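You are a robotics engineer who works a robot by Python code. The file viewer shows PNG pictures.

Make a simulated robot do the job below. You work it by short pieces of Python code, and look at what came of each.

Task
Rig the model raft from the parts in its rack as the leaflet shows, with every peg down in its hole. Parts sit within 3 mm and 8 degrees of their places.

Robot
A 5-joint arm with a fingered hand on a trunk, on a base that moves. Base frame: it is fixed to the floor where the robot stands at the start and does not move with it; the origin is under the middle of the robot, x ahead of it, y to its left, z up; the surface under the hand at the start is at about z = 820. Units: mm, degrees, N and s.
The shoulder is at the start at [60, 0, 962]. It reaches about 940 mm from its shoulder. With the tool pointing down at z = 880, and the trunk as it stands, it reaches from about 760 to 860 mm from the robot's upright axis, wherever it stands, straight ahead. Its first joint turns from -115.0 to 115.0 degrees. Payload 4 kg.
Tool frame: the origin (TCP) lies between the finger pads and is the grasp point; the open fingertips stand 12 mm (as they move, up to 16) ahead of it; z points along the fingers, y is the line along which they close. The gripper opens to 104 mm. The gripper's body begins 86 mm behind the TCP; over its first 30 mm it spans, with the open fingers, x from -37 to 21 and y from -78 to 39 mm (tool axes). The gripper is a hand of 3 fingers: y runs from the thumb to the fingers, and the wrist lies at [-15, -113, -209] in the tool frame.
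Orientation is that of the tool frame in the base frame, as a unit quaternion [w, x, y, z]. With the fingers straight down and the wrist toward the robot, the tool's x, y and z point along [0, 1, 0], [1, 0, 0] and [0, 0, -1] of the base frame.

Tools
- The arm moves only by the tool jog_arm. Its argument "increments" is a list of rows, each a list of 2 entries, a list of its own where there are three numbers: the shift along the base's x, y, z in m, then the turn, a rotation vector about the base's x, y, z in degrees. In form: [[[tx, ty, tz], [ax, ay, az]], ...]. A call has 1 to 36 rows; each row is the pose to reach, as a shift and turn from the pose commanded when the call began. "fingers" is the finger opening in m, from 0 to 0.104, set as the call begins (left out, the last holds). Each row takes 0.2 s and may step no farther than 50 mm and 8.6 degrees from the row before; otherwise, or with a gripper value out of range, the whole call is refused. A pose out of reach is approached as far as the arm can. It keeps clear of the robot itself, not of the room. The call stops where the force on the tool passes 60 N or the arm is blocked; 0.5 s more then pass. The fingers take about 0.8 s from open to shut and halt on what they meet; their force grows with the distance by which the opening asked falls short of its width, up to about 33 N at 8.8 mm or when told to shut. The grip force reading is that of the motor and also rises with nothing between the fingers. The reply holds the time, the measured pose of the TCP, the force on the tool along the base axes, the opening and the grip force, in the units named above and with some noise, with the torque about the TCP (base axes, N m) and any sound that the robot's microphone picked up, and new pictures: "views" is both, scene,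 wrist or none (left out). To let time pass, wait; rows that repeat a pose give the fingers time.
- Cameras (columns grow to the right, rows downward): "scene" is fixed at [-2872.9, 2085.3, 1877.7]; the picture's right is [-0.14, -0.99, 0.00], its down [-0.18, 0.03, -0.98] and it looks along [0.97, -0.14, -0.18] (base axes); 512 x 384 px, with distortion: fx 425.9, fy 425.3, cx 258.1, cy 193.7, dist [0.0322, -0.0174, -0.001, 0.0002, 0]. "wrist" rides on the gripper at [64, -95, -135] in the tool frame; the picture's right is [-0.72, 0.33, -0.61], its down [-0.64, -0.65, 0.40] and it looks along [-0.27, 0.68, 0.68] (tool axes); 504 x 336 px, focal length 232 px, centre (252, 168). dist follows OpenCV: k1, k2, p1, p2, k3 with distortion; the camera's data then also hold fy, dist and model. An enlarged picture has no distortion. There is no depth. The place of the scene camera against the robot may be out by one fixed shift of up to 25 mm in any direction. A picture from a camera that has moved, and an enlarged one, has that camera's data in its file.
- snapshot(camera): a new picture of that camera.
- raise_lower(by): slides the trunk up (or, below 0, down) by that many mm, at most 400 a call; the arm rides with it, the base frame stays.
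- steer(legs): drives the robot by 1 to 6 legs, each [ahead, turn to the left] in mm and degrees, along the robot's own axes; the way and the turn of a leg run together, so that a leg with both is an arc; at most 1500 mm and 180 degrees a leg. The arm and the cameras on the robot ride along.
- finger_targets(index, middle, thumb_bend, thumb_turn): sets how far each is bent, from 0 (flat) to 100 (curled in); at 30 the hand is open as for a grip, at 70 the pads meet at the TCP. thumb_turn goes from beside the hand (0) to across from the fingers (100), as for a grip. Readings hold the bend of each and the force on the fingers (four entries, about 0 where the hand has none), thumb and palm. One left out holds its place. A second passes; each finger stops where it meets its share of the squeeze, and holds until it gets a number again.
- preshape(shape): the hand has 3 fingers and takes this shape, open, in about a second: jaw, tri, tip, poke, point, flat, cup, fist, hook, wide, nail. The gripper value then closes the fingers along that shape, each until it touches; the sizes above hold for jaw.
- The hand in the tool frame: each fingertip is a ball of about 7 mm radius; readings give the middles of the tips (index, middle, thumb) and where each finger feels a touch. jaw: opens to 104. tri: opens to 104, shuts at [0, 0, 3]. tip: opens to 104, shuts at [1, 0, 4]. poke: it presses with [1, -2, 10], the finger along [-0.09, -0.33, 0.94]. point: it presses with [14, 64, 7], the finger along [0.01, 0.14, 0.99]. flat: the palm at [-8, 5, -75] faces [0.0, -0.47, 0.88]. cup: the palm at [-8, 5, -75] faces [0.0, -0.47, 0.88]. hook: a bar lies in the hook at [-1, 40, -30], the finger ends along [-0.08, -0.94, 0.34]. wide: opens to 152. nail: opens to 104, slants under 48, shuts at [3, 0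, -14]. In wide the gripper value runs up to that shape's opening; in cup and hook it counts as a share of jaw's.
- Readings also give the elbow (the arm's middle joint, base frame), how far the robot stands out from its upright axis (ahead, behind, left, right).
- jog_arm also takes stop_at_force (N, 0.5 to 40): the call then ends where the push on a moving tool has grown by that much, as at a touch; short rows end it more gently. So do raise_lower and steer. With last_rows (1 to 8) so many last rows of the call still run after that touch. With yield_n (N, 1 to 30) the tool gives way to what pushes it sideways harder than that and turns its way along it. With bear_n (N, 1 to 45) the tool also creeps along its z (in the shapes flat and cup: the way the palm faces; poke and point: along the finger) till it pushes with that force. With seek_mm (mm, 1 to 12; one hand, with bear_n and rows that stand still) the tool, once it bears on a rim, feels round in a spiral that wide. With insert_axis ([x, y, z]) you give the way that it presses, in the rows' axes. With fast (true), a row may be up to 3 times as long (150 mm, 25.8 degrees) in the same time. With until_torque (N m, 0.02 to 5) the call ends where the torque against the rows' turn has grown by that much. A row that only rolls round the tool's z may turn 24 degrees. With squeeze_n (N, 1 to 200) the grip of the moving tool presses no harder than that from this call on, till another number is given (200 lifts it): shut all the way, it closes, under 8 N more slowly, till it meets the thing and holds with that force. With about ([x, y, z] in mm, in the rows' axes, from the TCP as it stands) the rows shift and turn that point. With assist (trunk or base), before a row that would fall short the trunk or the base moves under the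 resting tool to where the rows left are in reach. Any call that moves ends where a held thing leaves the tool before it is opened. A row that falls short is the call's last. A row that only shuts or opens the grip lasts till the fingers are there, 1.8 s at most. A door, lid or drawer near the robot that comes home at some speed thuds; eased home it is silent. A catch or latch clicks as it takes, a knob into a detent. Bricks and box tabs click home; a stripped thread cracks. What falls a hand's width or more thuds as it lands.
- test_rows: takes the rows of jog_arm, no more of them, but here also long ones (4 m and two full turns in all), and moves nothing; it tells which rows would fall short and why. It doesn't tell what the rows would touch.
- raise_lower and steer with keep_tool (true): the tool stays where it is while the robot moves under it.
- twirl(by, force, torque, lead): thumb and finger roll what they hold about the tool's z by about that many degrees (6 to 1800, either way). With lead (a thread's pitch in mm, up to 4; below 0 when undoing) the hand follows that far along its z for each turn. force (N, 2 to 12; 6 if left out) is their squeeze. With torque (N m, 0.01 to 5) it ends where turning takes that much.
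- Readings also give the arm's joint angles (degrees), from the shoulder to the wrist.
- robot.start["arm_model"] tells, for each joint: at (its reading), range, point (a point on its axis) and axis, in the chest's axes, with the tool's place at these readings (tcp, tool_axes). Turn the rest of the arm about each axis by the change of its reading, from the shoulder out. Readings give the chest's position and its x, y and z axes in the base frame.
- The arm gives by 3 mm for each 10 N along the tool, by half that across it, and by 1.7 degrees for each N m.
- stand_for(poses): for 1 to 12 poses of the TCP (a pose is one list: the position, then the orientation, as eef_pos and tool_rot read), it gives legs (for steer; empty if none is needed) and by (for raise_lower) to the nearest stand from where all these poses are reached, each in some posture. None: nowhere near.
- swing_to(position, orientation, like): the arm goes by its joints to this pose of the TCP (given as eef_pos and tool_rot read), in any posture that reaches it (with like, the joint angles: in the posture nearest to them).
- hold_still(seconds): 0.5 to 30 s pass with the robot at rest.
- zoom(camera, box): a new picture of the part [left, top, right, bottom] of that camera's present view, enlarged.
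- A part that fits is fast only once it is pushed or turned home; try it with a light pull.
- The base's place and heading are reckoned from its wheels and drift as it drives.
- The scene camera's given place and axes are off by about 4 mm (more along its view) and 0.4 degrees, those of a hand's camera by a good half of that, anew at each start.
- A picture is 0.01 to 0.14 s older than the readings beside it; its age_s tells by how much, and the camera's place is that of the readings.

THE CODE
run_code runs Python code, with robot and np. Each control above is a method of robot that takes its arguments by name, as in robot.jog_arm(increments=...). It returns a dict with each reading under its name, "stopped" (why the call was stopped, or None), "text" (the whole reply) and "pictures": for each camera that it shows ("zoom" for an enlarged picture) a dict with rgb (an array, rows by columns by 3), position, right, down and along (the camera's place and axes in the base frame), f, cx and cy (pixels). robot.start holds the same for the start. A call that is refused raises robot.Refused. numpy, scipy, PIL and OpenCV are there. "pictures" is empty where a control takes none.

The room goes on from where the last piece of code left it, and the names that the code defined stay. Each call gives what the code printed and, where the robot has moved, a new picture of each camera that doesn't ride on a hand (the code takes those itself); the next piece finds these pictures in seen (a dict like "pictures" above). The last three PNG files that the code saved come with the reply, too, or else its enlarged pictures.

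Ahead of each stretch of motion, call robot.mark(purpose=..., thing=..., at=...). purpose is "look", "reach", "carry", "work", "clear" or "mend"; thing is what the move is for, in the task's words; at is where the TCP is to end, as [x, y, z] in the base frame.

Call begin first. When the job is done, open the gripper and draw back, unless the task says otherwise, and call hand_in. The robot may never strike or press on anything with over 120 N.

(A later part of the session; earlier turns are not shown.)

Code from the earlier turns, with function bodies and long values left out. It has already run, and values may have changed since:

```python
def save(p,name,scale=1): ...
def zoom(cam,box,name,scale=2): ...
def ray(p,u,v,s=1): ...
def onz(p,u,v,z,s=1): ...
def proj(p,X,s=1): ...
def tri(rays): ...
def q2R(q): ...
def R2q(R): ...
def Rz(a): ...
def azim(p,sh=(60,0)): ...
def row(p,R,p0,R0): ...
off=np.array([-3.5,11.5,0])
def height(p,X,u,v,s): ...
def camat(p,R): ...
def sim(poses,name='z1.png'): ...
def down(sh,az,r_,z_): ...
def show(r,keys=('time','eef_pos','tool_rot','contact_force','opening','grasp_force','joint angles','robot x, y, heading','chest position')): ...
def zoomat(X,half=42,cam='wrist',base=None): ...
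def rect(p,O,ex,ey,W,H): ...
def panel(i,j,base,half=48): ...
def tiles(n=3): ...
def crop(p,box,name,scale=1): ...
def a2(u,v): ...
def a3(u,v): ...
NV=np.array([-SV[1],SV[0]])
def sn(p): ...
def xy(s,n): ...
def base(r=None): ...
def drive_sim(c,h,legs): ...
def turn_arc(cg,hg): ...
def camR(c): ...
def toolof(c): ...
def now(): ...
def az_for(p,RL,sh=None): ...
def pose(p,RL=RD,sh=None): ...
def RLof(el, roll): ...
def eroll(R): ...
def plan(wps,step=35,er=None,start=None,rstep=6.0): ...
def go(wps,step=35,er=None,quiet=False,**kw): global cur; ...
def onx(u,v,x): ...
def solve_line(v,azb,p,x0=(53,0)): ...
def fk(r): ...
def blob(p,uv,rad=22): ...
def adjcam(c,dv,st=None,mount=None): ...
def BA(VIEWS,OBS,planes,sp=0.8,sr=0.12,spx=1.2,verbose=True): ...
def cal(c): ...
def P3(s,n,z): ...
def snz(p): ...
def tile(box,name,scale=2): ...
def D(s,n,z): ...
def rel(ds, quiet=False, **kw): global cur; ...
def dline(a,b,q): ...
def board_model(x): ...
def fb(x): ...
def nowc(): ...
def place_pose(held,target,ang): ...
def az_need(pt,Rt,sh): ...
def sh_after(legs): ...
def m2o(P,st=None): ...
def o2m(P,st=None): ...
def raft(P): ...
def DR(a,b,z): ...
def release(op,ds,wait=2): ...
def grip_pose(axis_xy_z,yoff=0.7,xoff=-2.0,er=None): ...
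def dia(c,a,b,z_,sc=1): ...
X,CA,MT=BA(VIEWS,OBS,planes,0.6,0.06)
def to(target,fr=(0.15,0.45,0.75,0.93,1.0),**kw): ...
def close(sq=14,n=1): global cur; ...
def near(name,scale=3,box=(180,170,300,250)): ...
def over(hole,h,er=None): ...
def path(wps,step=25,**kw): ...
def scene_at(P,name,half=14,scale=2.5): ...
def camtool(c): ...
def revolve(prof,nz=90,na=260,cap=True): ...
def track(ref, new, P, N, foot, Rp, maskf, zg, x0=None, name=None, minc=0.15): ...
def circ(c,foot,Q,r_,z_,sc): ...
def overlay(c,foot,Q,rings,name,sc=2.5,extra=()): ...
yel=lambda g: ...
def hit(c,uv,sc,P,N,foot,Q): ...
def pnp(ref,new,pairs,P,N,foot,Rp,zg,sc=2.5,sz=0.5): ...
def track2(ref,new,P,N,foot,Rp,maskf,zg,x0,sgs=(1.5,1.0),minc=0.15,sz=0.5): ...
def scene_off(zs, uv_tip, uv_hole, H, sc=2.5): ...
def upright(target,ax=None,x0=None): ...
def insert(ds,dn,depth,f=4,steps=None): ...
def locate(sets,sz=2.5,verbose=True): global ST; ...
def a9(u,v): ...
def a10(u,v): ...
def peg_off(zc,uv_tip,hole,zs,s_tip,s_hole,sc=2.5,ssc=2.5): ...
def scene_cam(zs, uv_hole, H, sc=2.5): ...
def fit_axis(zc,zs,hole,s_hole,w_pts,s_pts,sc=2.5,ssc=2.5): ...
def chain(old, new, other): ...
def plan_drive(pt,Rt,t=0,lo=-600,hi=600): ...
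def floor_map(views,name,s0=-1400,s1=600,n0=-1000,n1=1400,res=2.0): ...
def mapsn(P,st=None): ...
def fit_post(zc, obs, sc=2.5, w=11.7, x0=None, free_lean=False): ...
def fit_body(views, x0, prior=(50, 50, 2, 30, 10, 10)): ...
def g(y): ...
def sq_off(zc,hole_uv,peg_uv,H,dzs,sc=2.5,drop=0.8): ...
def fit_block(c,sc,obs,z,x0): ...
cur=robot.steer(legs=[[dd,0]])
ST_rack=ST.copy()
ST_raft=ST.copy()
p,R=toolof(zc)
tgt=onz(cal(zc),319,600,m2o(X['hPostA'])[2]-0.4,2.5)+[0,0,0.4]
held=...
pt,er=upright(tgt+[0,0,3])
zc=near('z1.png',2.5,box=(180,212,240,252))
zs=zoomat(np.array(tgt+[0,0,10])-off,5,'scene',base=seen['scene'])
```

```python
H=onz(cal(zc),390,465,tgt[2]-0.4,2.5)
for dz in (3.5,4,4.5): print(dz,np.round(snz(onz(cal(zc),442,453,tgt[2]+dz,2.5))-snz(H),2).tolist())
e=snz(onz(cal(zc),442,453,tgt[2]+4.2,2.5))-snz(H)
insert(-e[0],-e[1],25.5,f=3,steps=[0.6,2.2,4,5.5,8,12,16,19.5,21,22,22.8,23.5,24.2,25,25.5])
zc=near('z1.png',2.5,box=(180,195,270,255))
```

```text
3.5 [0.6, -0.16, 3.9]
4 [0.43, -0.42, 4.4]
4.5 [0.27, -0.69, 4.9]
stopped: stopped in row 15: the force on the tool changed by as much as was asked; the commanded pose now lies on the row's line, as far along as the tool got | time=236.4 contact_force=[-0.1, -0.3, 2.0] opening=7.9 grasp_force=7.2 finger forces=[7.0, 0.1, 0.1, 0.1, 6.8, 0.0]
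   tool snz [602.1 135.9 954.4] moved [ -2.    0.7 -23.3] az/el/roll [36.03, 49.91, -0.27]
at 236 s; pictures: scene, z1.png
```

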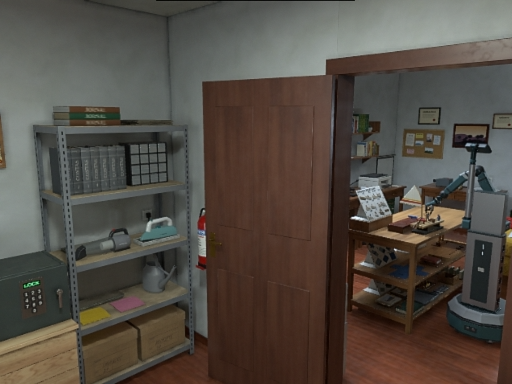

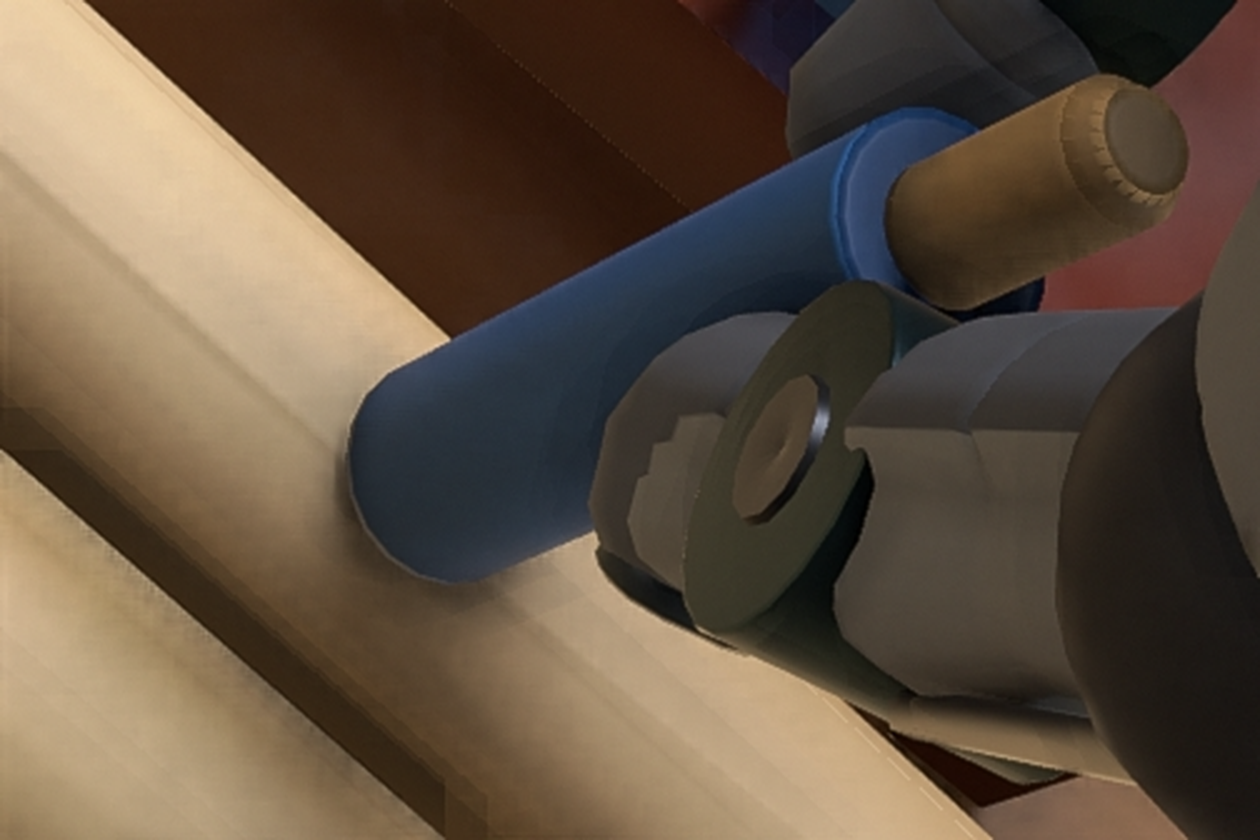

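```python
release(0.030,[D(0,0,6),D(0,0,20),D(-1,3,40),D(-4,14,56),D(-6,24,62)],wait=2)
THING='blue bench'
Pb=m2o(X['blueM'],ST_rack)
robot.mark(purpose='reach',thing='blue bench',at=[float(x) for x in Pb-[0,0,10]])
cur=robot.preshape(shape='wide'); show(cur,('time','opening','finger forces','fingertips','bend'))
t=tiles(3); save(t,'w.png',1)
zs=scene_at(m2o(X['hMast'])+[0,0,60]+np.r_[NV*80,0],'z2.png',half=24)
```

```text
stopped: None | time=239.1 contact_force=[-0.1, -0.3, -0.3] opening=28.0 grasp_force=0.0 finger forces=[0.1, 0.1, 0.0, 0.0, 0.0, 0.1]
   tool snz [ 596.8  159.8 1016.7] moved [-5.3 23.9 62.3] az/el/roll [36.64, 49.98, -0.25]
stopped: None | time=240.0 opening=149.3 finger forces=[0.0, 0.1, 0.1, 0.0, 0.0, 0.0] fingertips=[[4.9, 82.7, -12.6], [-10.9, 80.0, -10.8], [-1.3, -83.0, -13.6]] bend=[15.0, 18.0, 0.0, 100.0]
at 240 s; pictures: scene, w.png, z2.png
```

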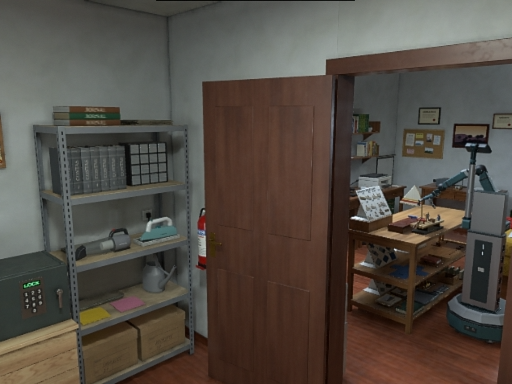

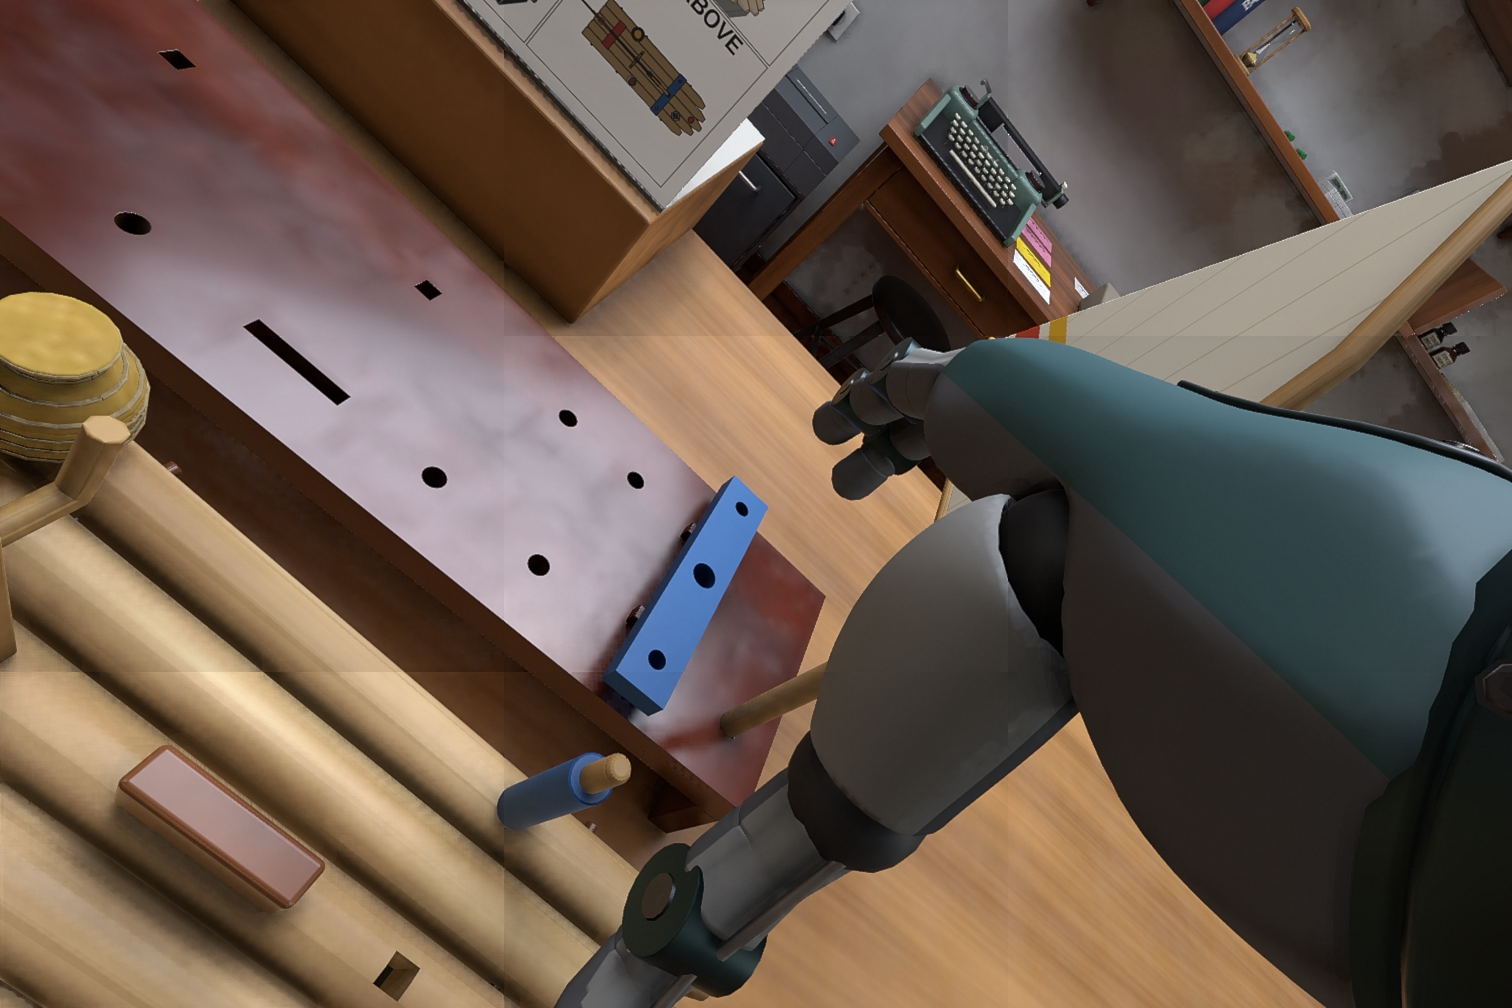

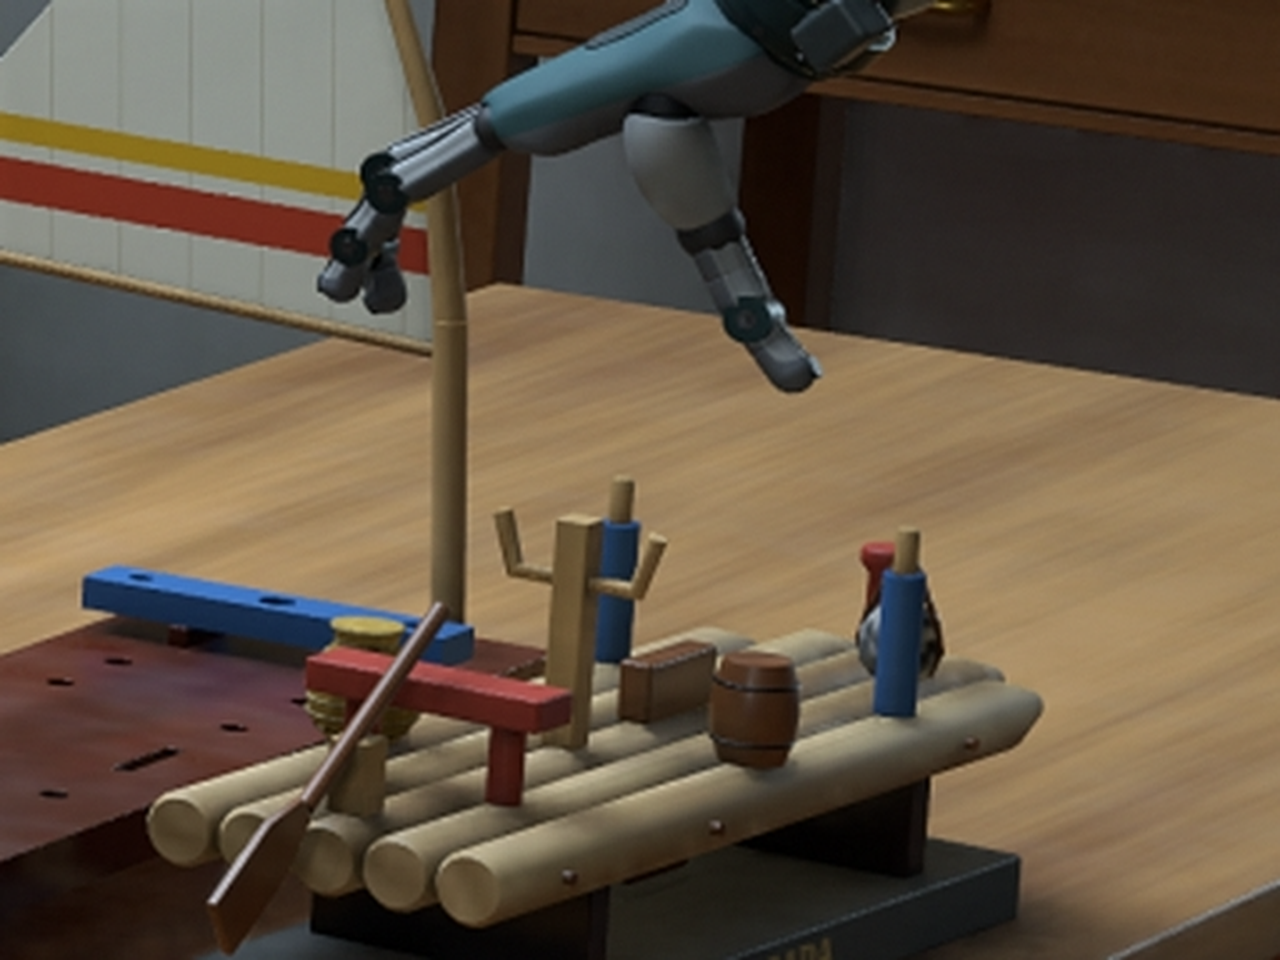

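```python
old=ST_rack.copy(); ST=ST_rack.copy()
locate([(t,{'rOar':(428,290),'rCross':(177,59.5),'rBasket':(132.5,223),'rBarrel':(434.5,477),'rBollard':(539,565),'blueF':(741.5,509.5),'blueM':(704,576),'blueN':(657,659.5)},1)]); ST_rack=ST.copy()
T_bench=t
zb=zoom('wrist',[190,150,290,250],'z1.png',2.5)
cur=robot.finger_targets(index=9,middle=9,thumb_bend=25); show(cur,('time','opening','finger forces','fingertips','bend'))
p,R=now(); zs=scene_at(p+[0,0,30],'z2.png',half=12)
```

```text
stand [-14.07, -30.96, -1.76, -0.88] {'rOar': [1.0, -1.1], 'rCross': [0.2, 0.9], 'rBasket': [-0.6, 0.3], 'rBarrel': [-1.2, 0.1], 'rBollard': [0.2, -0.2], 'blueF': [0.5, -0.3], 'blueM': [0.4, -0.3], 'blueN': [-0.4, 0.3]}
stopped: None | time=241.3 opening=128.0 finger forces=[0.0, 0.1, 0.1, 0.0, 0.1, 0.1] fingertips=[[8.4, 78.6, -9.1], [-10.7, 76.7, -6.8], [-10.6, -63.2, -0.3]] bend=[17.0, 20.0, 21.0, 100.0]
at 241 s; pictures: scene, z1.png, z2.png
```

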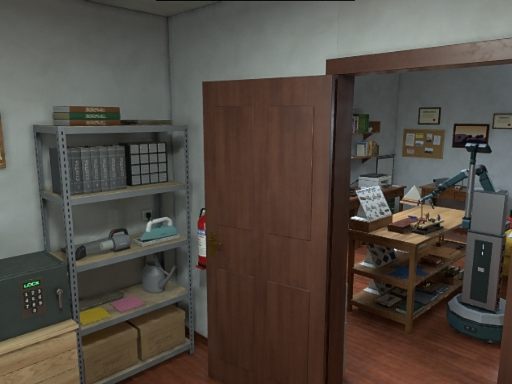

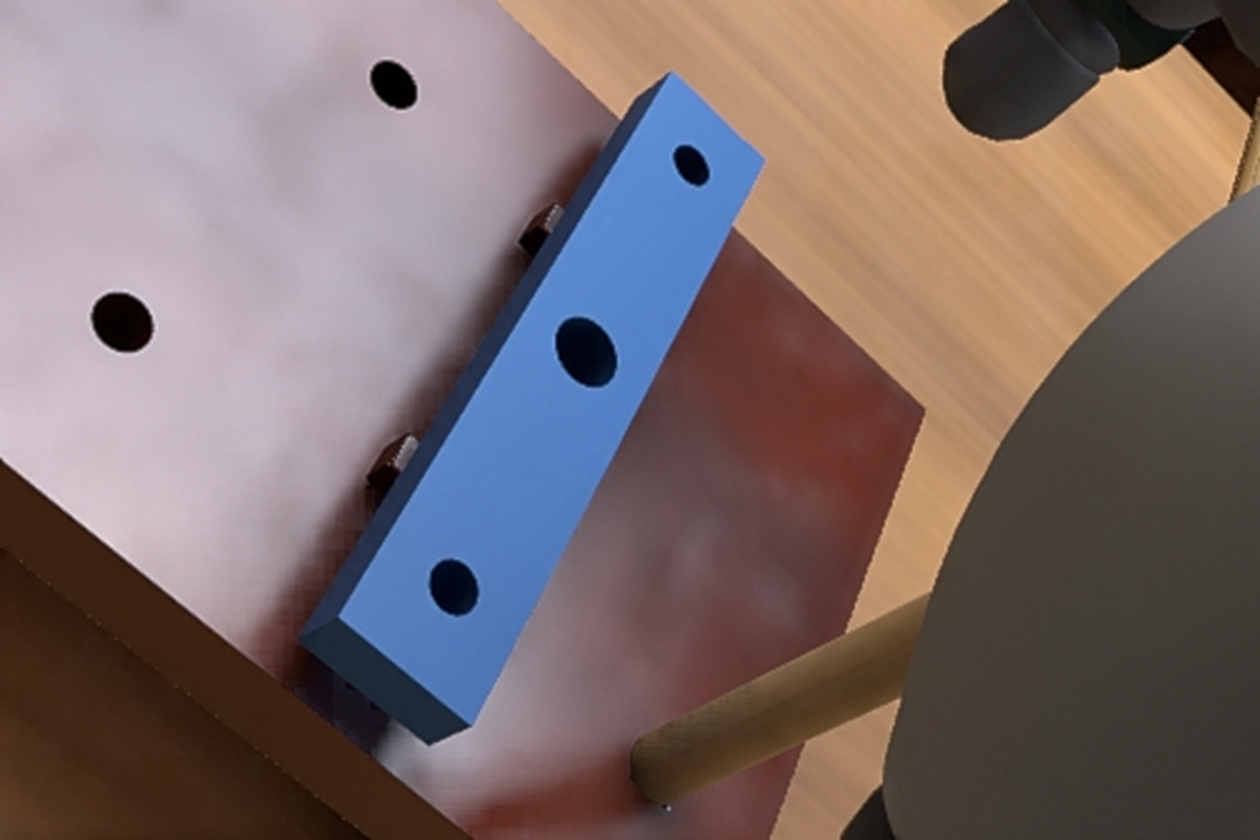

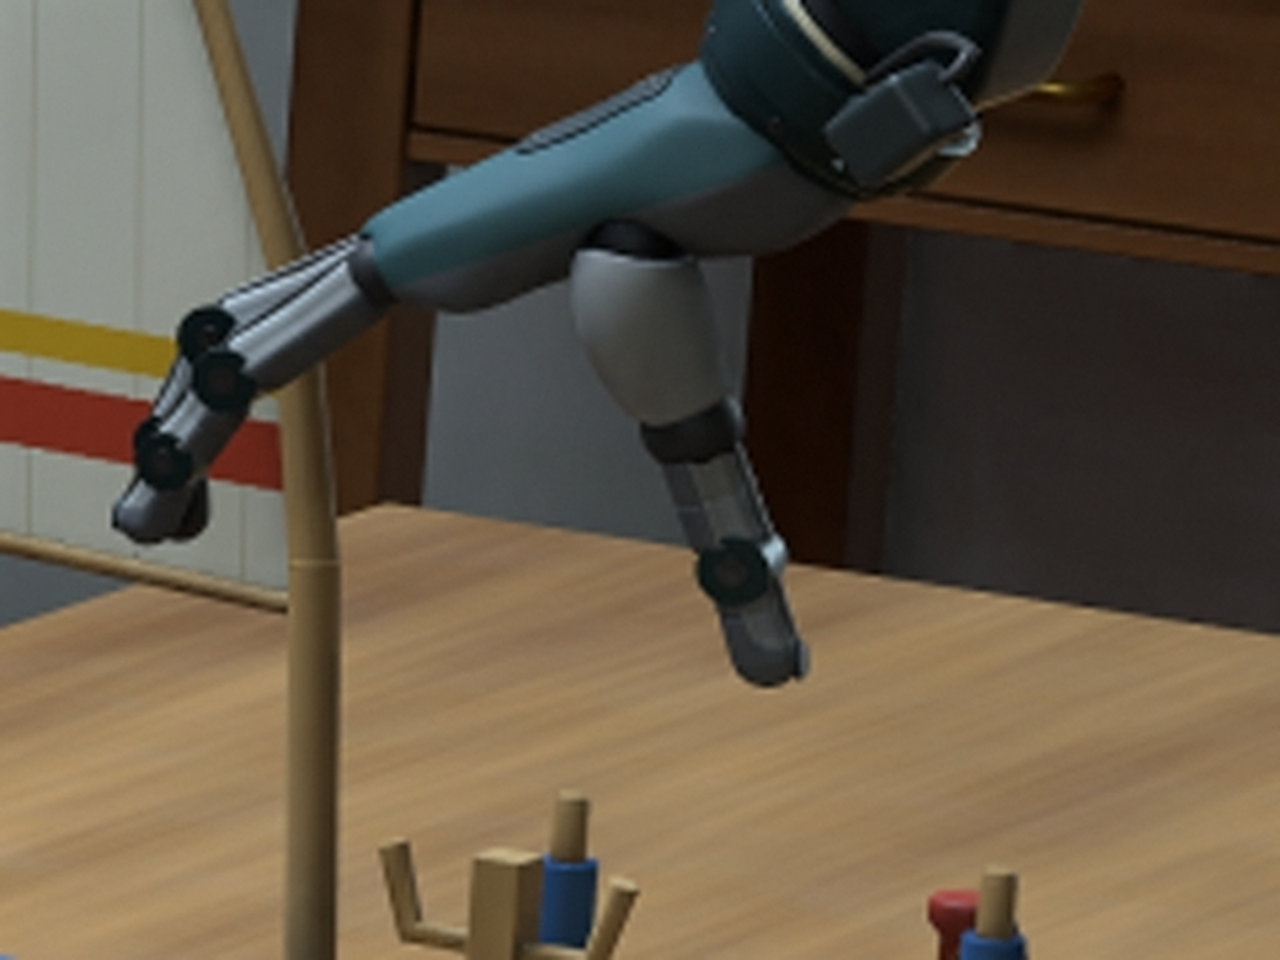

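```python
cur=robot.hold_still(seconds=0.5); show(cur,('time','opening','finger forces','fingertips','bend','shape'))
c=cal(zb); zt=907.4+ST_rack[3]
C=np.array([onz(c,u,v,zt,2.5) for u,v in [(671,69),(766,158),(473,726),(338,614)]]); print([snz(q).round(1).tolist() for q in C],[round(float(np.linalg.norm(C[i]-C[i-1])),1) for i in range(4)])
Hh=np.array([onz(c,u,v,zt,2.5) for u,v in [(691.5,165),(586.5,351.5),(454,587)]]); d=Hh[0]-Hh[2]; print([snz(q).round(1).tolist() for q in Hh],np.linalg.norm(d),np.degrees(np.arctan2(d[1],d[0])))
o,dd_=ray(c,298,639,2.5); k_=((C[3]-o)[:2]@dd_[:2])/(dd_[:2]@dd_[:2]); print('thickness',zt-(o+k_*dd_)[2])
print('mast foot',snz(onz(c,659,769,887.2+ST_rack[3],2.5)))
print('mid hole',np.linalg.norm(onz(c,565,320,zt,2.5)-onz(c,608,383,zt,2.5)))
```

```text
stopped: None | time=241.8 opening=128.5 finger forces=[0.0, 0.0, 0.0, 0.0, 0.1, 0.0] fingertips=[[8.9, 80.9, -11.2], [-11.2, 75.6, -4.2], [-16.7, -60.3, -0.4]] bend=[15.0, 21.0, 22.0, 100.0] shape=fingers
[[612.4, 333.6, 906.5], [638.2, 333.3, 906.5], [634.2, 197.7, 906.5], [608.2, 198.7, 906.5]] [135.0, 25.8, 135.6, 26.0]
[[625.0, 317.4, 906.5], [623.4, 265.6, 906.5], [621.8, 213.9, 906.5]] 103.56518907795983 34.39080195135405
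thickness 11.736751502358743
mast foot [676.2 224.2 886.3]
mid hole 12.781972715524253
at 242 s; pictures: scene
```

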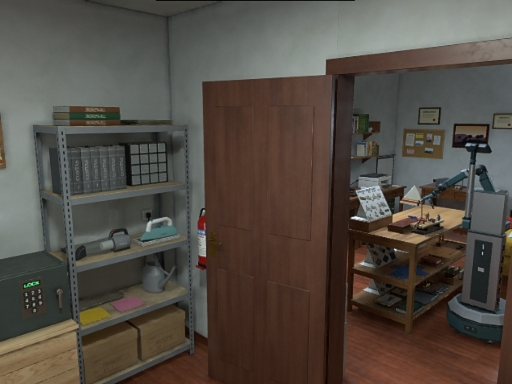

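```python
cur=robot.hold_still(seconds=1.0); show(cur,('time','opening','finger forces','fingertips','bend','shape'))
zs=scene_at(p+[0,0,30],'z2.png',half=12)
w=robot.snapshot(camera='wrist')['pictures']['wrist']; save(w,'w.png',2)
```

```text
stopped: None | time=242.8 opening=135.1 finger forces=[0.0, 0.1, 0.0, 0.0, 0.0, 0.1] fingertips=[[9.3, 85.5, -14.1], [-10.6, 79.2, -3.6], [-18.2, -61.0, -2.4]] bend=[8.0, 18.0, 18.0, 100.0] shape=fingers
at 243 s; pictures: scene, z2.png, w.png
```

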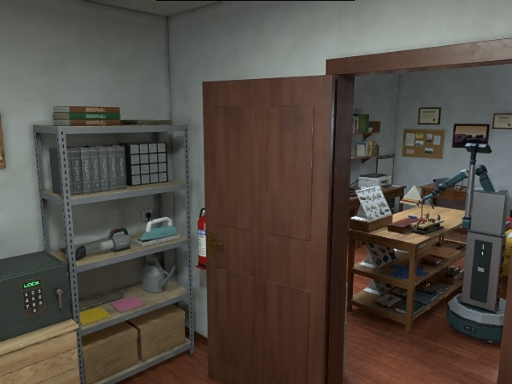

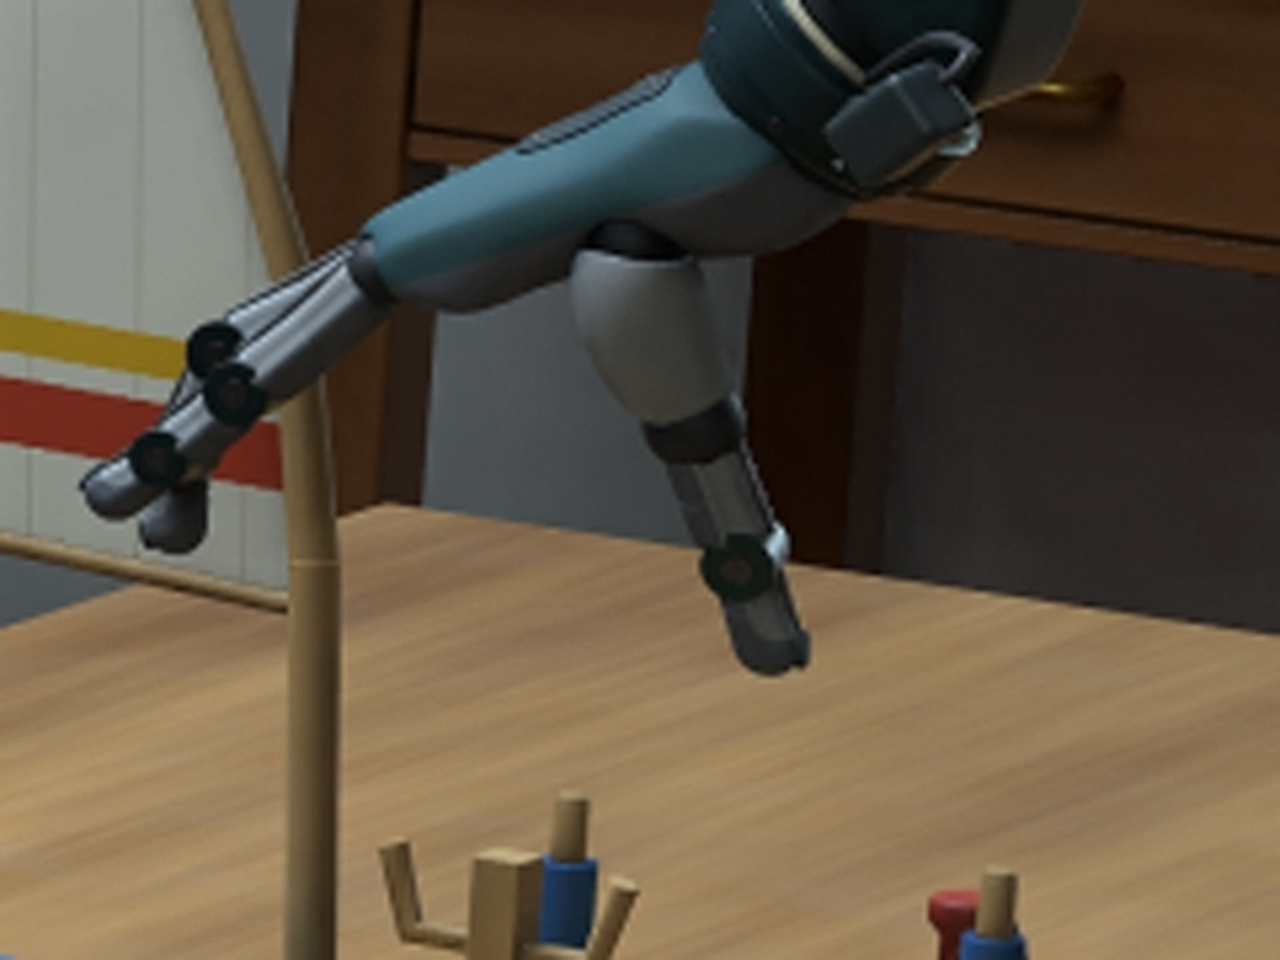

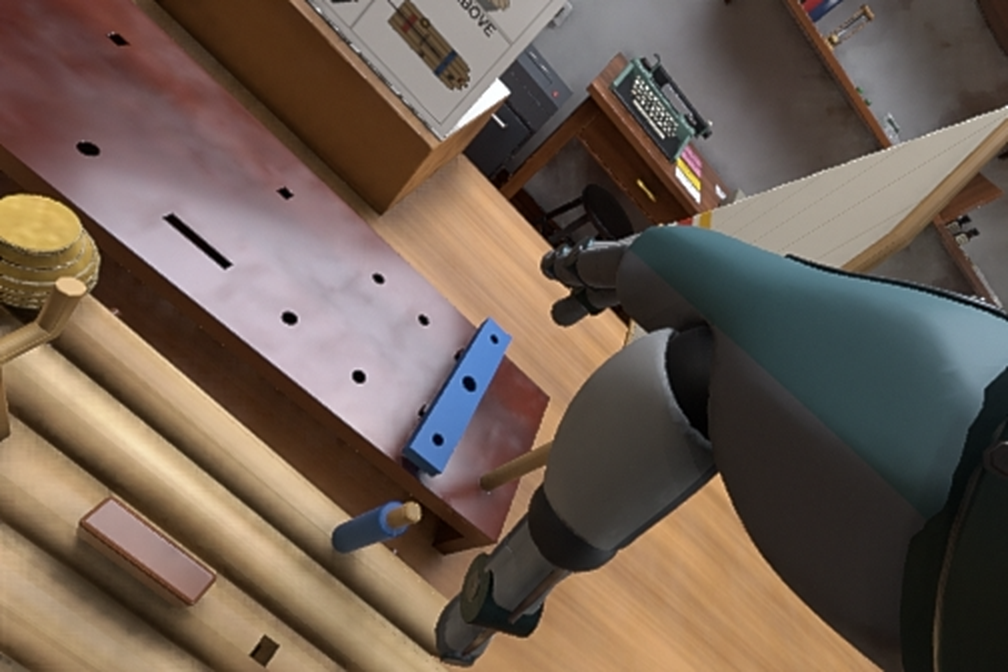

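```python
c,h,sh=base(); print('now',mapsn(c),h-ST_raft[2]+53.8)
Pb=(Hh[1]+C.mean(0))/2; Pb[2]=zt
print('bench in raft map',mapsn(Pb),'heading',34.39-90-ST_raft[2]+53.8)
cm=mapsn(c); hm=h-ST_raft[2]+53.8
legs=[[-(cm[0]-26),-hm],[-float(372*np.pi/2),-90],[-292.,0],[0,90]]
for i in range(1,5):
    s_,c_,h_=sh_after(legs[:i]); print(mapsn(c_),h_-ST_raft[2]+53.8)
# reach test, the same distance along the arm's present direction
p,R=now()
for el,z in ((48,904),(48,930),(48,1000),(46,904),(50,904),(53,975)):
    for r_ in (800,810,820,830,840):
        q=np.r_[sh+r_*(p[:2]-sh)/np.linalg.norm(p[:2]-sh),z]; rr=row(q,pose(q,RLof(el,0)),p,R)
        r=robot.test_rows(increments=[[[float(x) for x in rr[0]],[float(x) for x in rr[1]]]])
        if not r['text'].startswith('every'): print(el,z,'short at',r_,r['text'][20:90]); break
```

```text
now [ 558.1 -382.7] -0.22311229302623303
bench in raft map [598.6 294.9] heading 0.346516047977417
[  26.  -381.7] 0.0
[-346.    -9.7] -89.99999999999999
[-346.   282.3] -89.99999999999999
[-346.   282.3] 1.4210854715202004e-14
48 904 short at 830 w 1 (row 1: the arm is stretched; short by 4.0 mm and 0.0 degrees; no 
48 930 short at 830 w 1 (row 1: the arm is stretched; short by 4.0 mm and 0.0 degrees; no 
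48 1000 short at 830 w 1 (row 1: the arm is stretched; short by 12.0 mm and 0.0 degrees; no
46 904 short at 840 w 1 (row 1: the arm is stretched; short by 7.0 mm and 0.0 degrees; no 
50 904 short at 830 w 1 (row 1: the arm is stretched; short by 11.0 mm and 0.0 degrees; no
53 975 short at 810 w 1 (row 1: the arm is stretched; short by 7.0 mm and 0.0 degrees; the
at 243 s; pictures: scene
```

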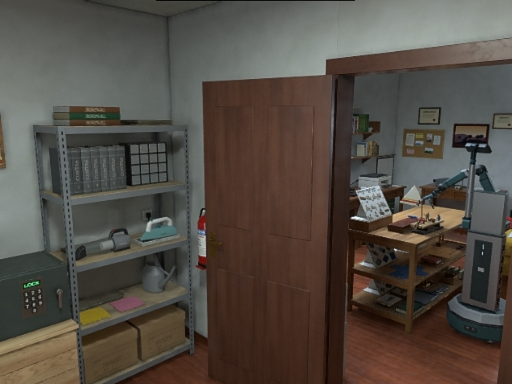

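```python
robot.mark(purpose='reach',thing='blue bench',at=[float(x) for x in Pb])
cur=robot.preshape(shape='jaw')
p,R=now(); c,h,sh=base()
def polar(r_,a,z): return np.r_[sh+r_*np.array([np.cos(np.radians(h+a)),np.sin(np.radians(h+a))]),z]
a0=np.degrees(np.arctan2(*(p[:2]-sh)[::-1]))-h; print(a0)
ER=(47.5,0)
go([polar(535,a0-6,1040),polar(520,65,1050),polar(520,35,1050),polar(520,1.7,1050)],step=45,er=ER,fingers=0.040)
cur=robot.steer(legs=[[float(a),float(b)] for a,b in legs]); show(cur)
t=tiles(3); save(t,'w.png',1)
print({k:np.round(proj(cal(t),m2o(X[k],ST_rack))).tolist() for k in ['rOar','rCross','rBasket','rBarrel','rBollard','rAnchor','rBenchA','rBenchB','blueF','blueM','blueN']})
```

```text
94.40642541413348
stopped: None | time=249.8 eef_pos=[649.2, -846.2, 1048.2] contact_force=[0.4, 0.1, 0.9] opening=40.3 grasp_force=0.0 finger forces=[0.1, 0.0, 0.0, 0.1, 0.0, 0.0]
   tool [ 649.9 -848.2 1049.2] err [ 1.  -1.2 -0.8] az/el/roll [-56.04, 47.55, 0.29] rows 25
stopped: None | time=262.0 eef_pos=[706.9, 279.5, 1049.6] tool_rot=[0.045, 0.955, 0.292, 0.015] contact_force=[-0.1, -0.2, 0.7] opening=40.3 grasp_force=0.1 joint angles=[-0.2, 6.7, 0.0, 119.0, 0.0, 11.8, 0.4] robot x, y, heading=[370.2, 750.1, -56.1] chest position=[368.2, 750.7, 1090.6]
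{'rOar': [621.0, 484.0], 'rCross': [501.0, 658.0], 'rBasket': [676.0, 653.0], 'rBarrel': [747.0, 500.0], 'rBollard': [767.0, 454.0], 'rAnchor': [633.0, 751.0], 'rBenchA': [443.0, 783.0], 'rBenchB': [551.0, 851.0], 'blueF': [717.0, 314.0], 'blueM': [767.0, 362.0], 'blueN': [814.0, 408.0]}
at 262 s; pictures: scene, w.png
```

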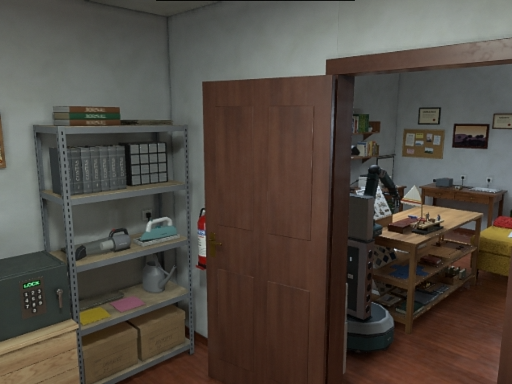

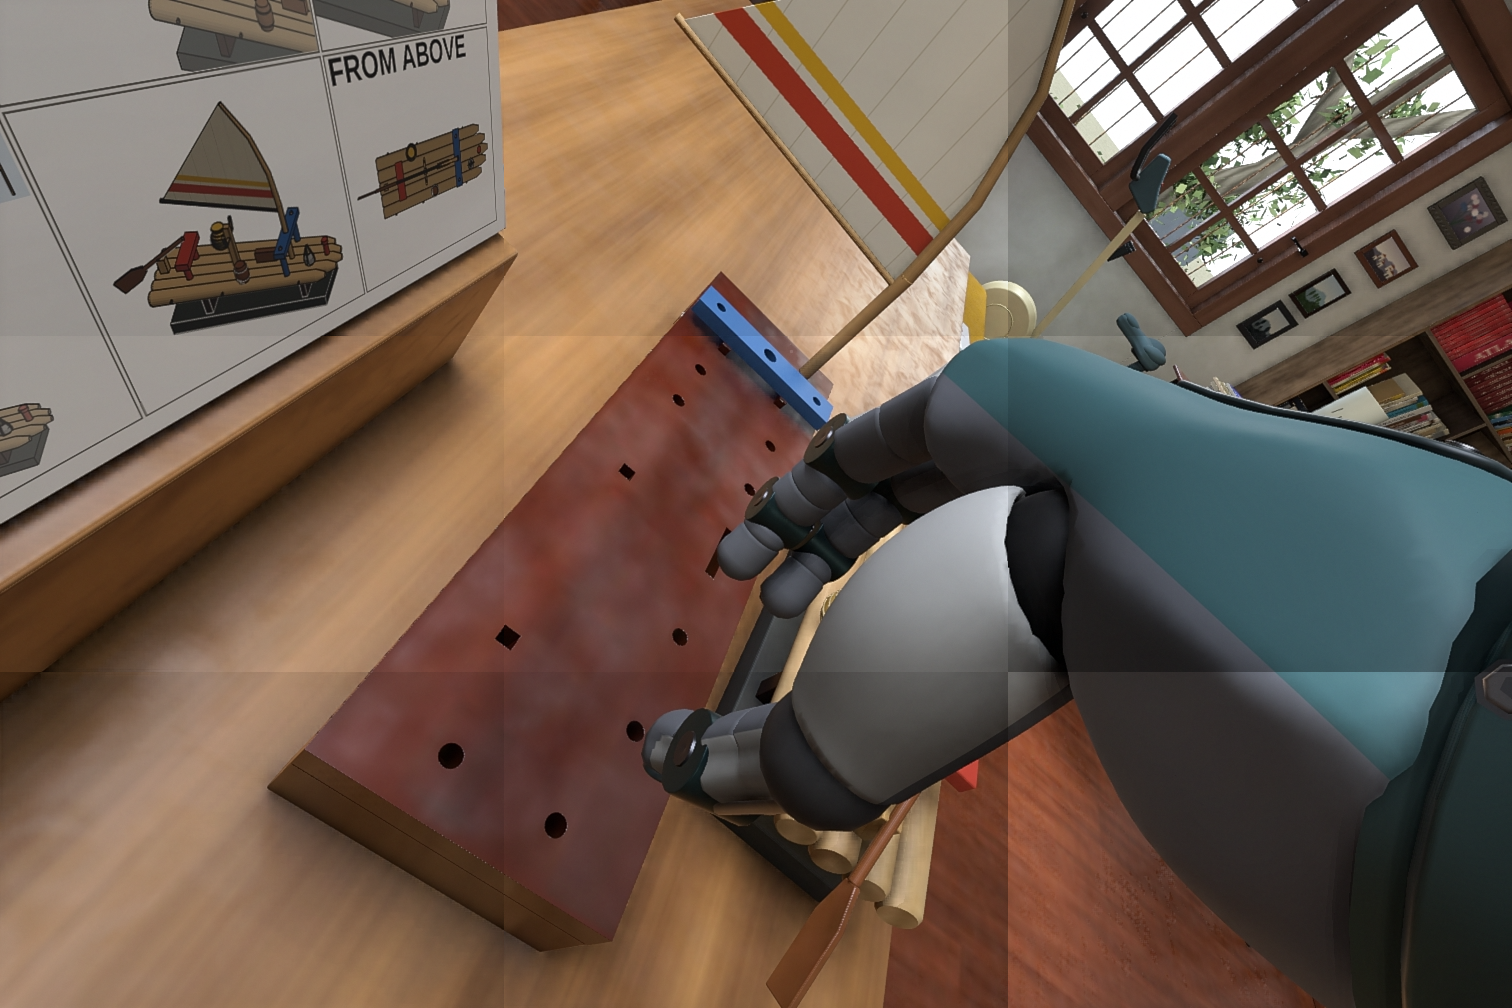

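```python
old=ST_rack.copy(); ST=ST_rack.copy()
locate([(t,{'rOar':(626.7,471.5),'rCross':(507.7,637),'rBasket':(680,636.3),'rBollard':(770.5,445.5),'rAnchor':(635,731),'rBenchA':(451,755.5),'rBenchB':(555.7,825),'blueF':(721.5,307),'blueM':(770.3,355.3),'blueN':(817,401)},1)]); ST_rack=ST.copy(); ST_raft=chain(old,ST_rack,ST_raft)
c,h,sh=base(); print('now',mapsn(c),h-ST_raft[2]+53.8)
Pb=m2o(X['blueM'],ST_rack); print(snz(Pb),np.linalg.norm(Pb[:2]-sh))
pt=grip_pose(Pb-[0,0,6],yoff=-0.5,xoff=-2.4,er=ER); print('az',az_for(pt,RLof(*ER)),'rack',-53.8+ST_rack[2],'r',np.linalg.norm(pt[:2]-sh))
zs=zoom('scene',[340,255,436,365],'z2.png',2.5); print(zs['rgb'].shape)
T_left=t
```

```text
stand [-8.22, -36.22, -2.26, 0.56] {'rOar': [-1.4, -0.9], 'rCross': [-0.4, 0.1], 'rBasket': [-0.2, 0.8], 'rBollard': [-0.4, -0.1], 'rAnchor': [1.6, -0.2], 'rBenchA': [-0.3, -0.1], 'rBenchB': [0.6, -0.1], 'blueF': [0.2, 0.4], 'blueM': [0.3, 0.1], 'blueN': [0.0, 0.2]}
now [-351.9  283.4] 0.5407976072354401
[632.5 265.6 908. ] 890.8396078689689
az -56.594376649904355 rack -56.058972163589736 r 891.0203064254757
(384, 512, 3)
at 262 s; pictures: z2.png
```

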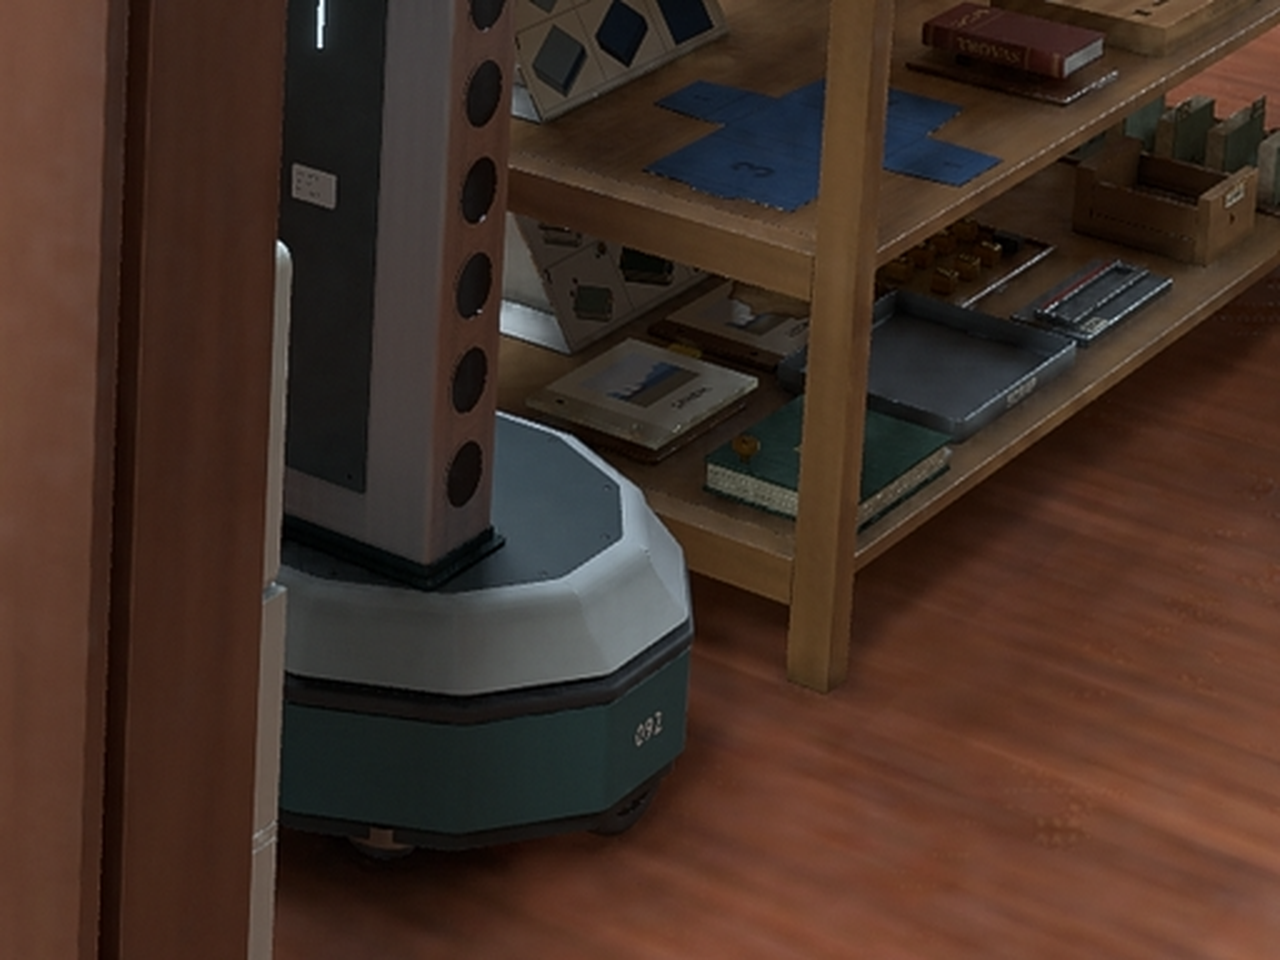

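```python
cur=robot.steer(legs=[[71,0]]); show(cur)
p,R=now(); c,h,sh=base(); print('now',mapsn(c),h-ST_raft[2]+53.8)
pt=grip_pose(Pb-[0,0,6],yoff=-0.5,xoff=-2.4,er=ER); print(np.linalg.norm(pt[:2]-sh))
hov=pt+D(-22,0,55)
go([p*0.4+hov*0.6+[0,0,12],hov],step=36,er=ER)
t=tiles(3); save(t,'w.png',1)
zs=scene_at(Pb+[0,0,50],'z2.png',half=20)
```

```text
stopped: None | time=263.6 eef_pos=[746.8, 220.8, 1049.1] tool_rot=[0.044, 0.955, 0.292, 0.015] contact_force=[0.5, 0.3, 0.0] opening=40.3 grasp_force=0.1 joint angles=[-0.2, 6.7, 0.0, 119.0, 0.0, 11.8, 0.4] robot x, y, heading=[408.6, 693.1, -56.1] chest position=[406.8, 690.5, 1092.3]
now [-280.4  282.3] 0.5248856936242063
819.5370179109376
stopped: None | time=267.4 eef_pos=[892.6, -13.5, 959.9] contact_force=[-0.3, -0.1, 0.0] opening=40.3 grasp_force=0.0 finger forces=[0.1, 0.0, 0.0, 0.0, 0.1, 0.1]
   tool [892.4 -16.  961. ] err [0.4 0.6 0.3] az/el/roll [-56.63, 47.53, -0.04] rows 12
at 267 s; pictures: scene, w.png, z2.png
```

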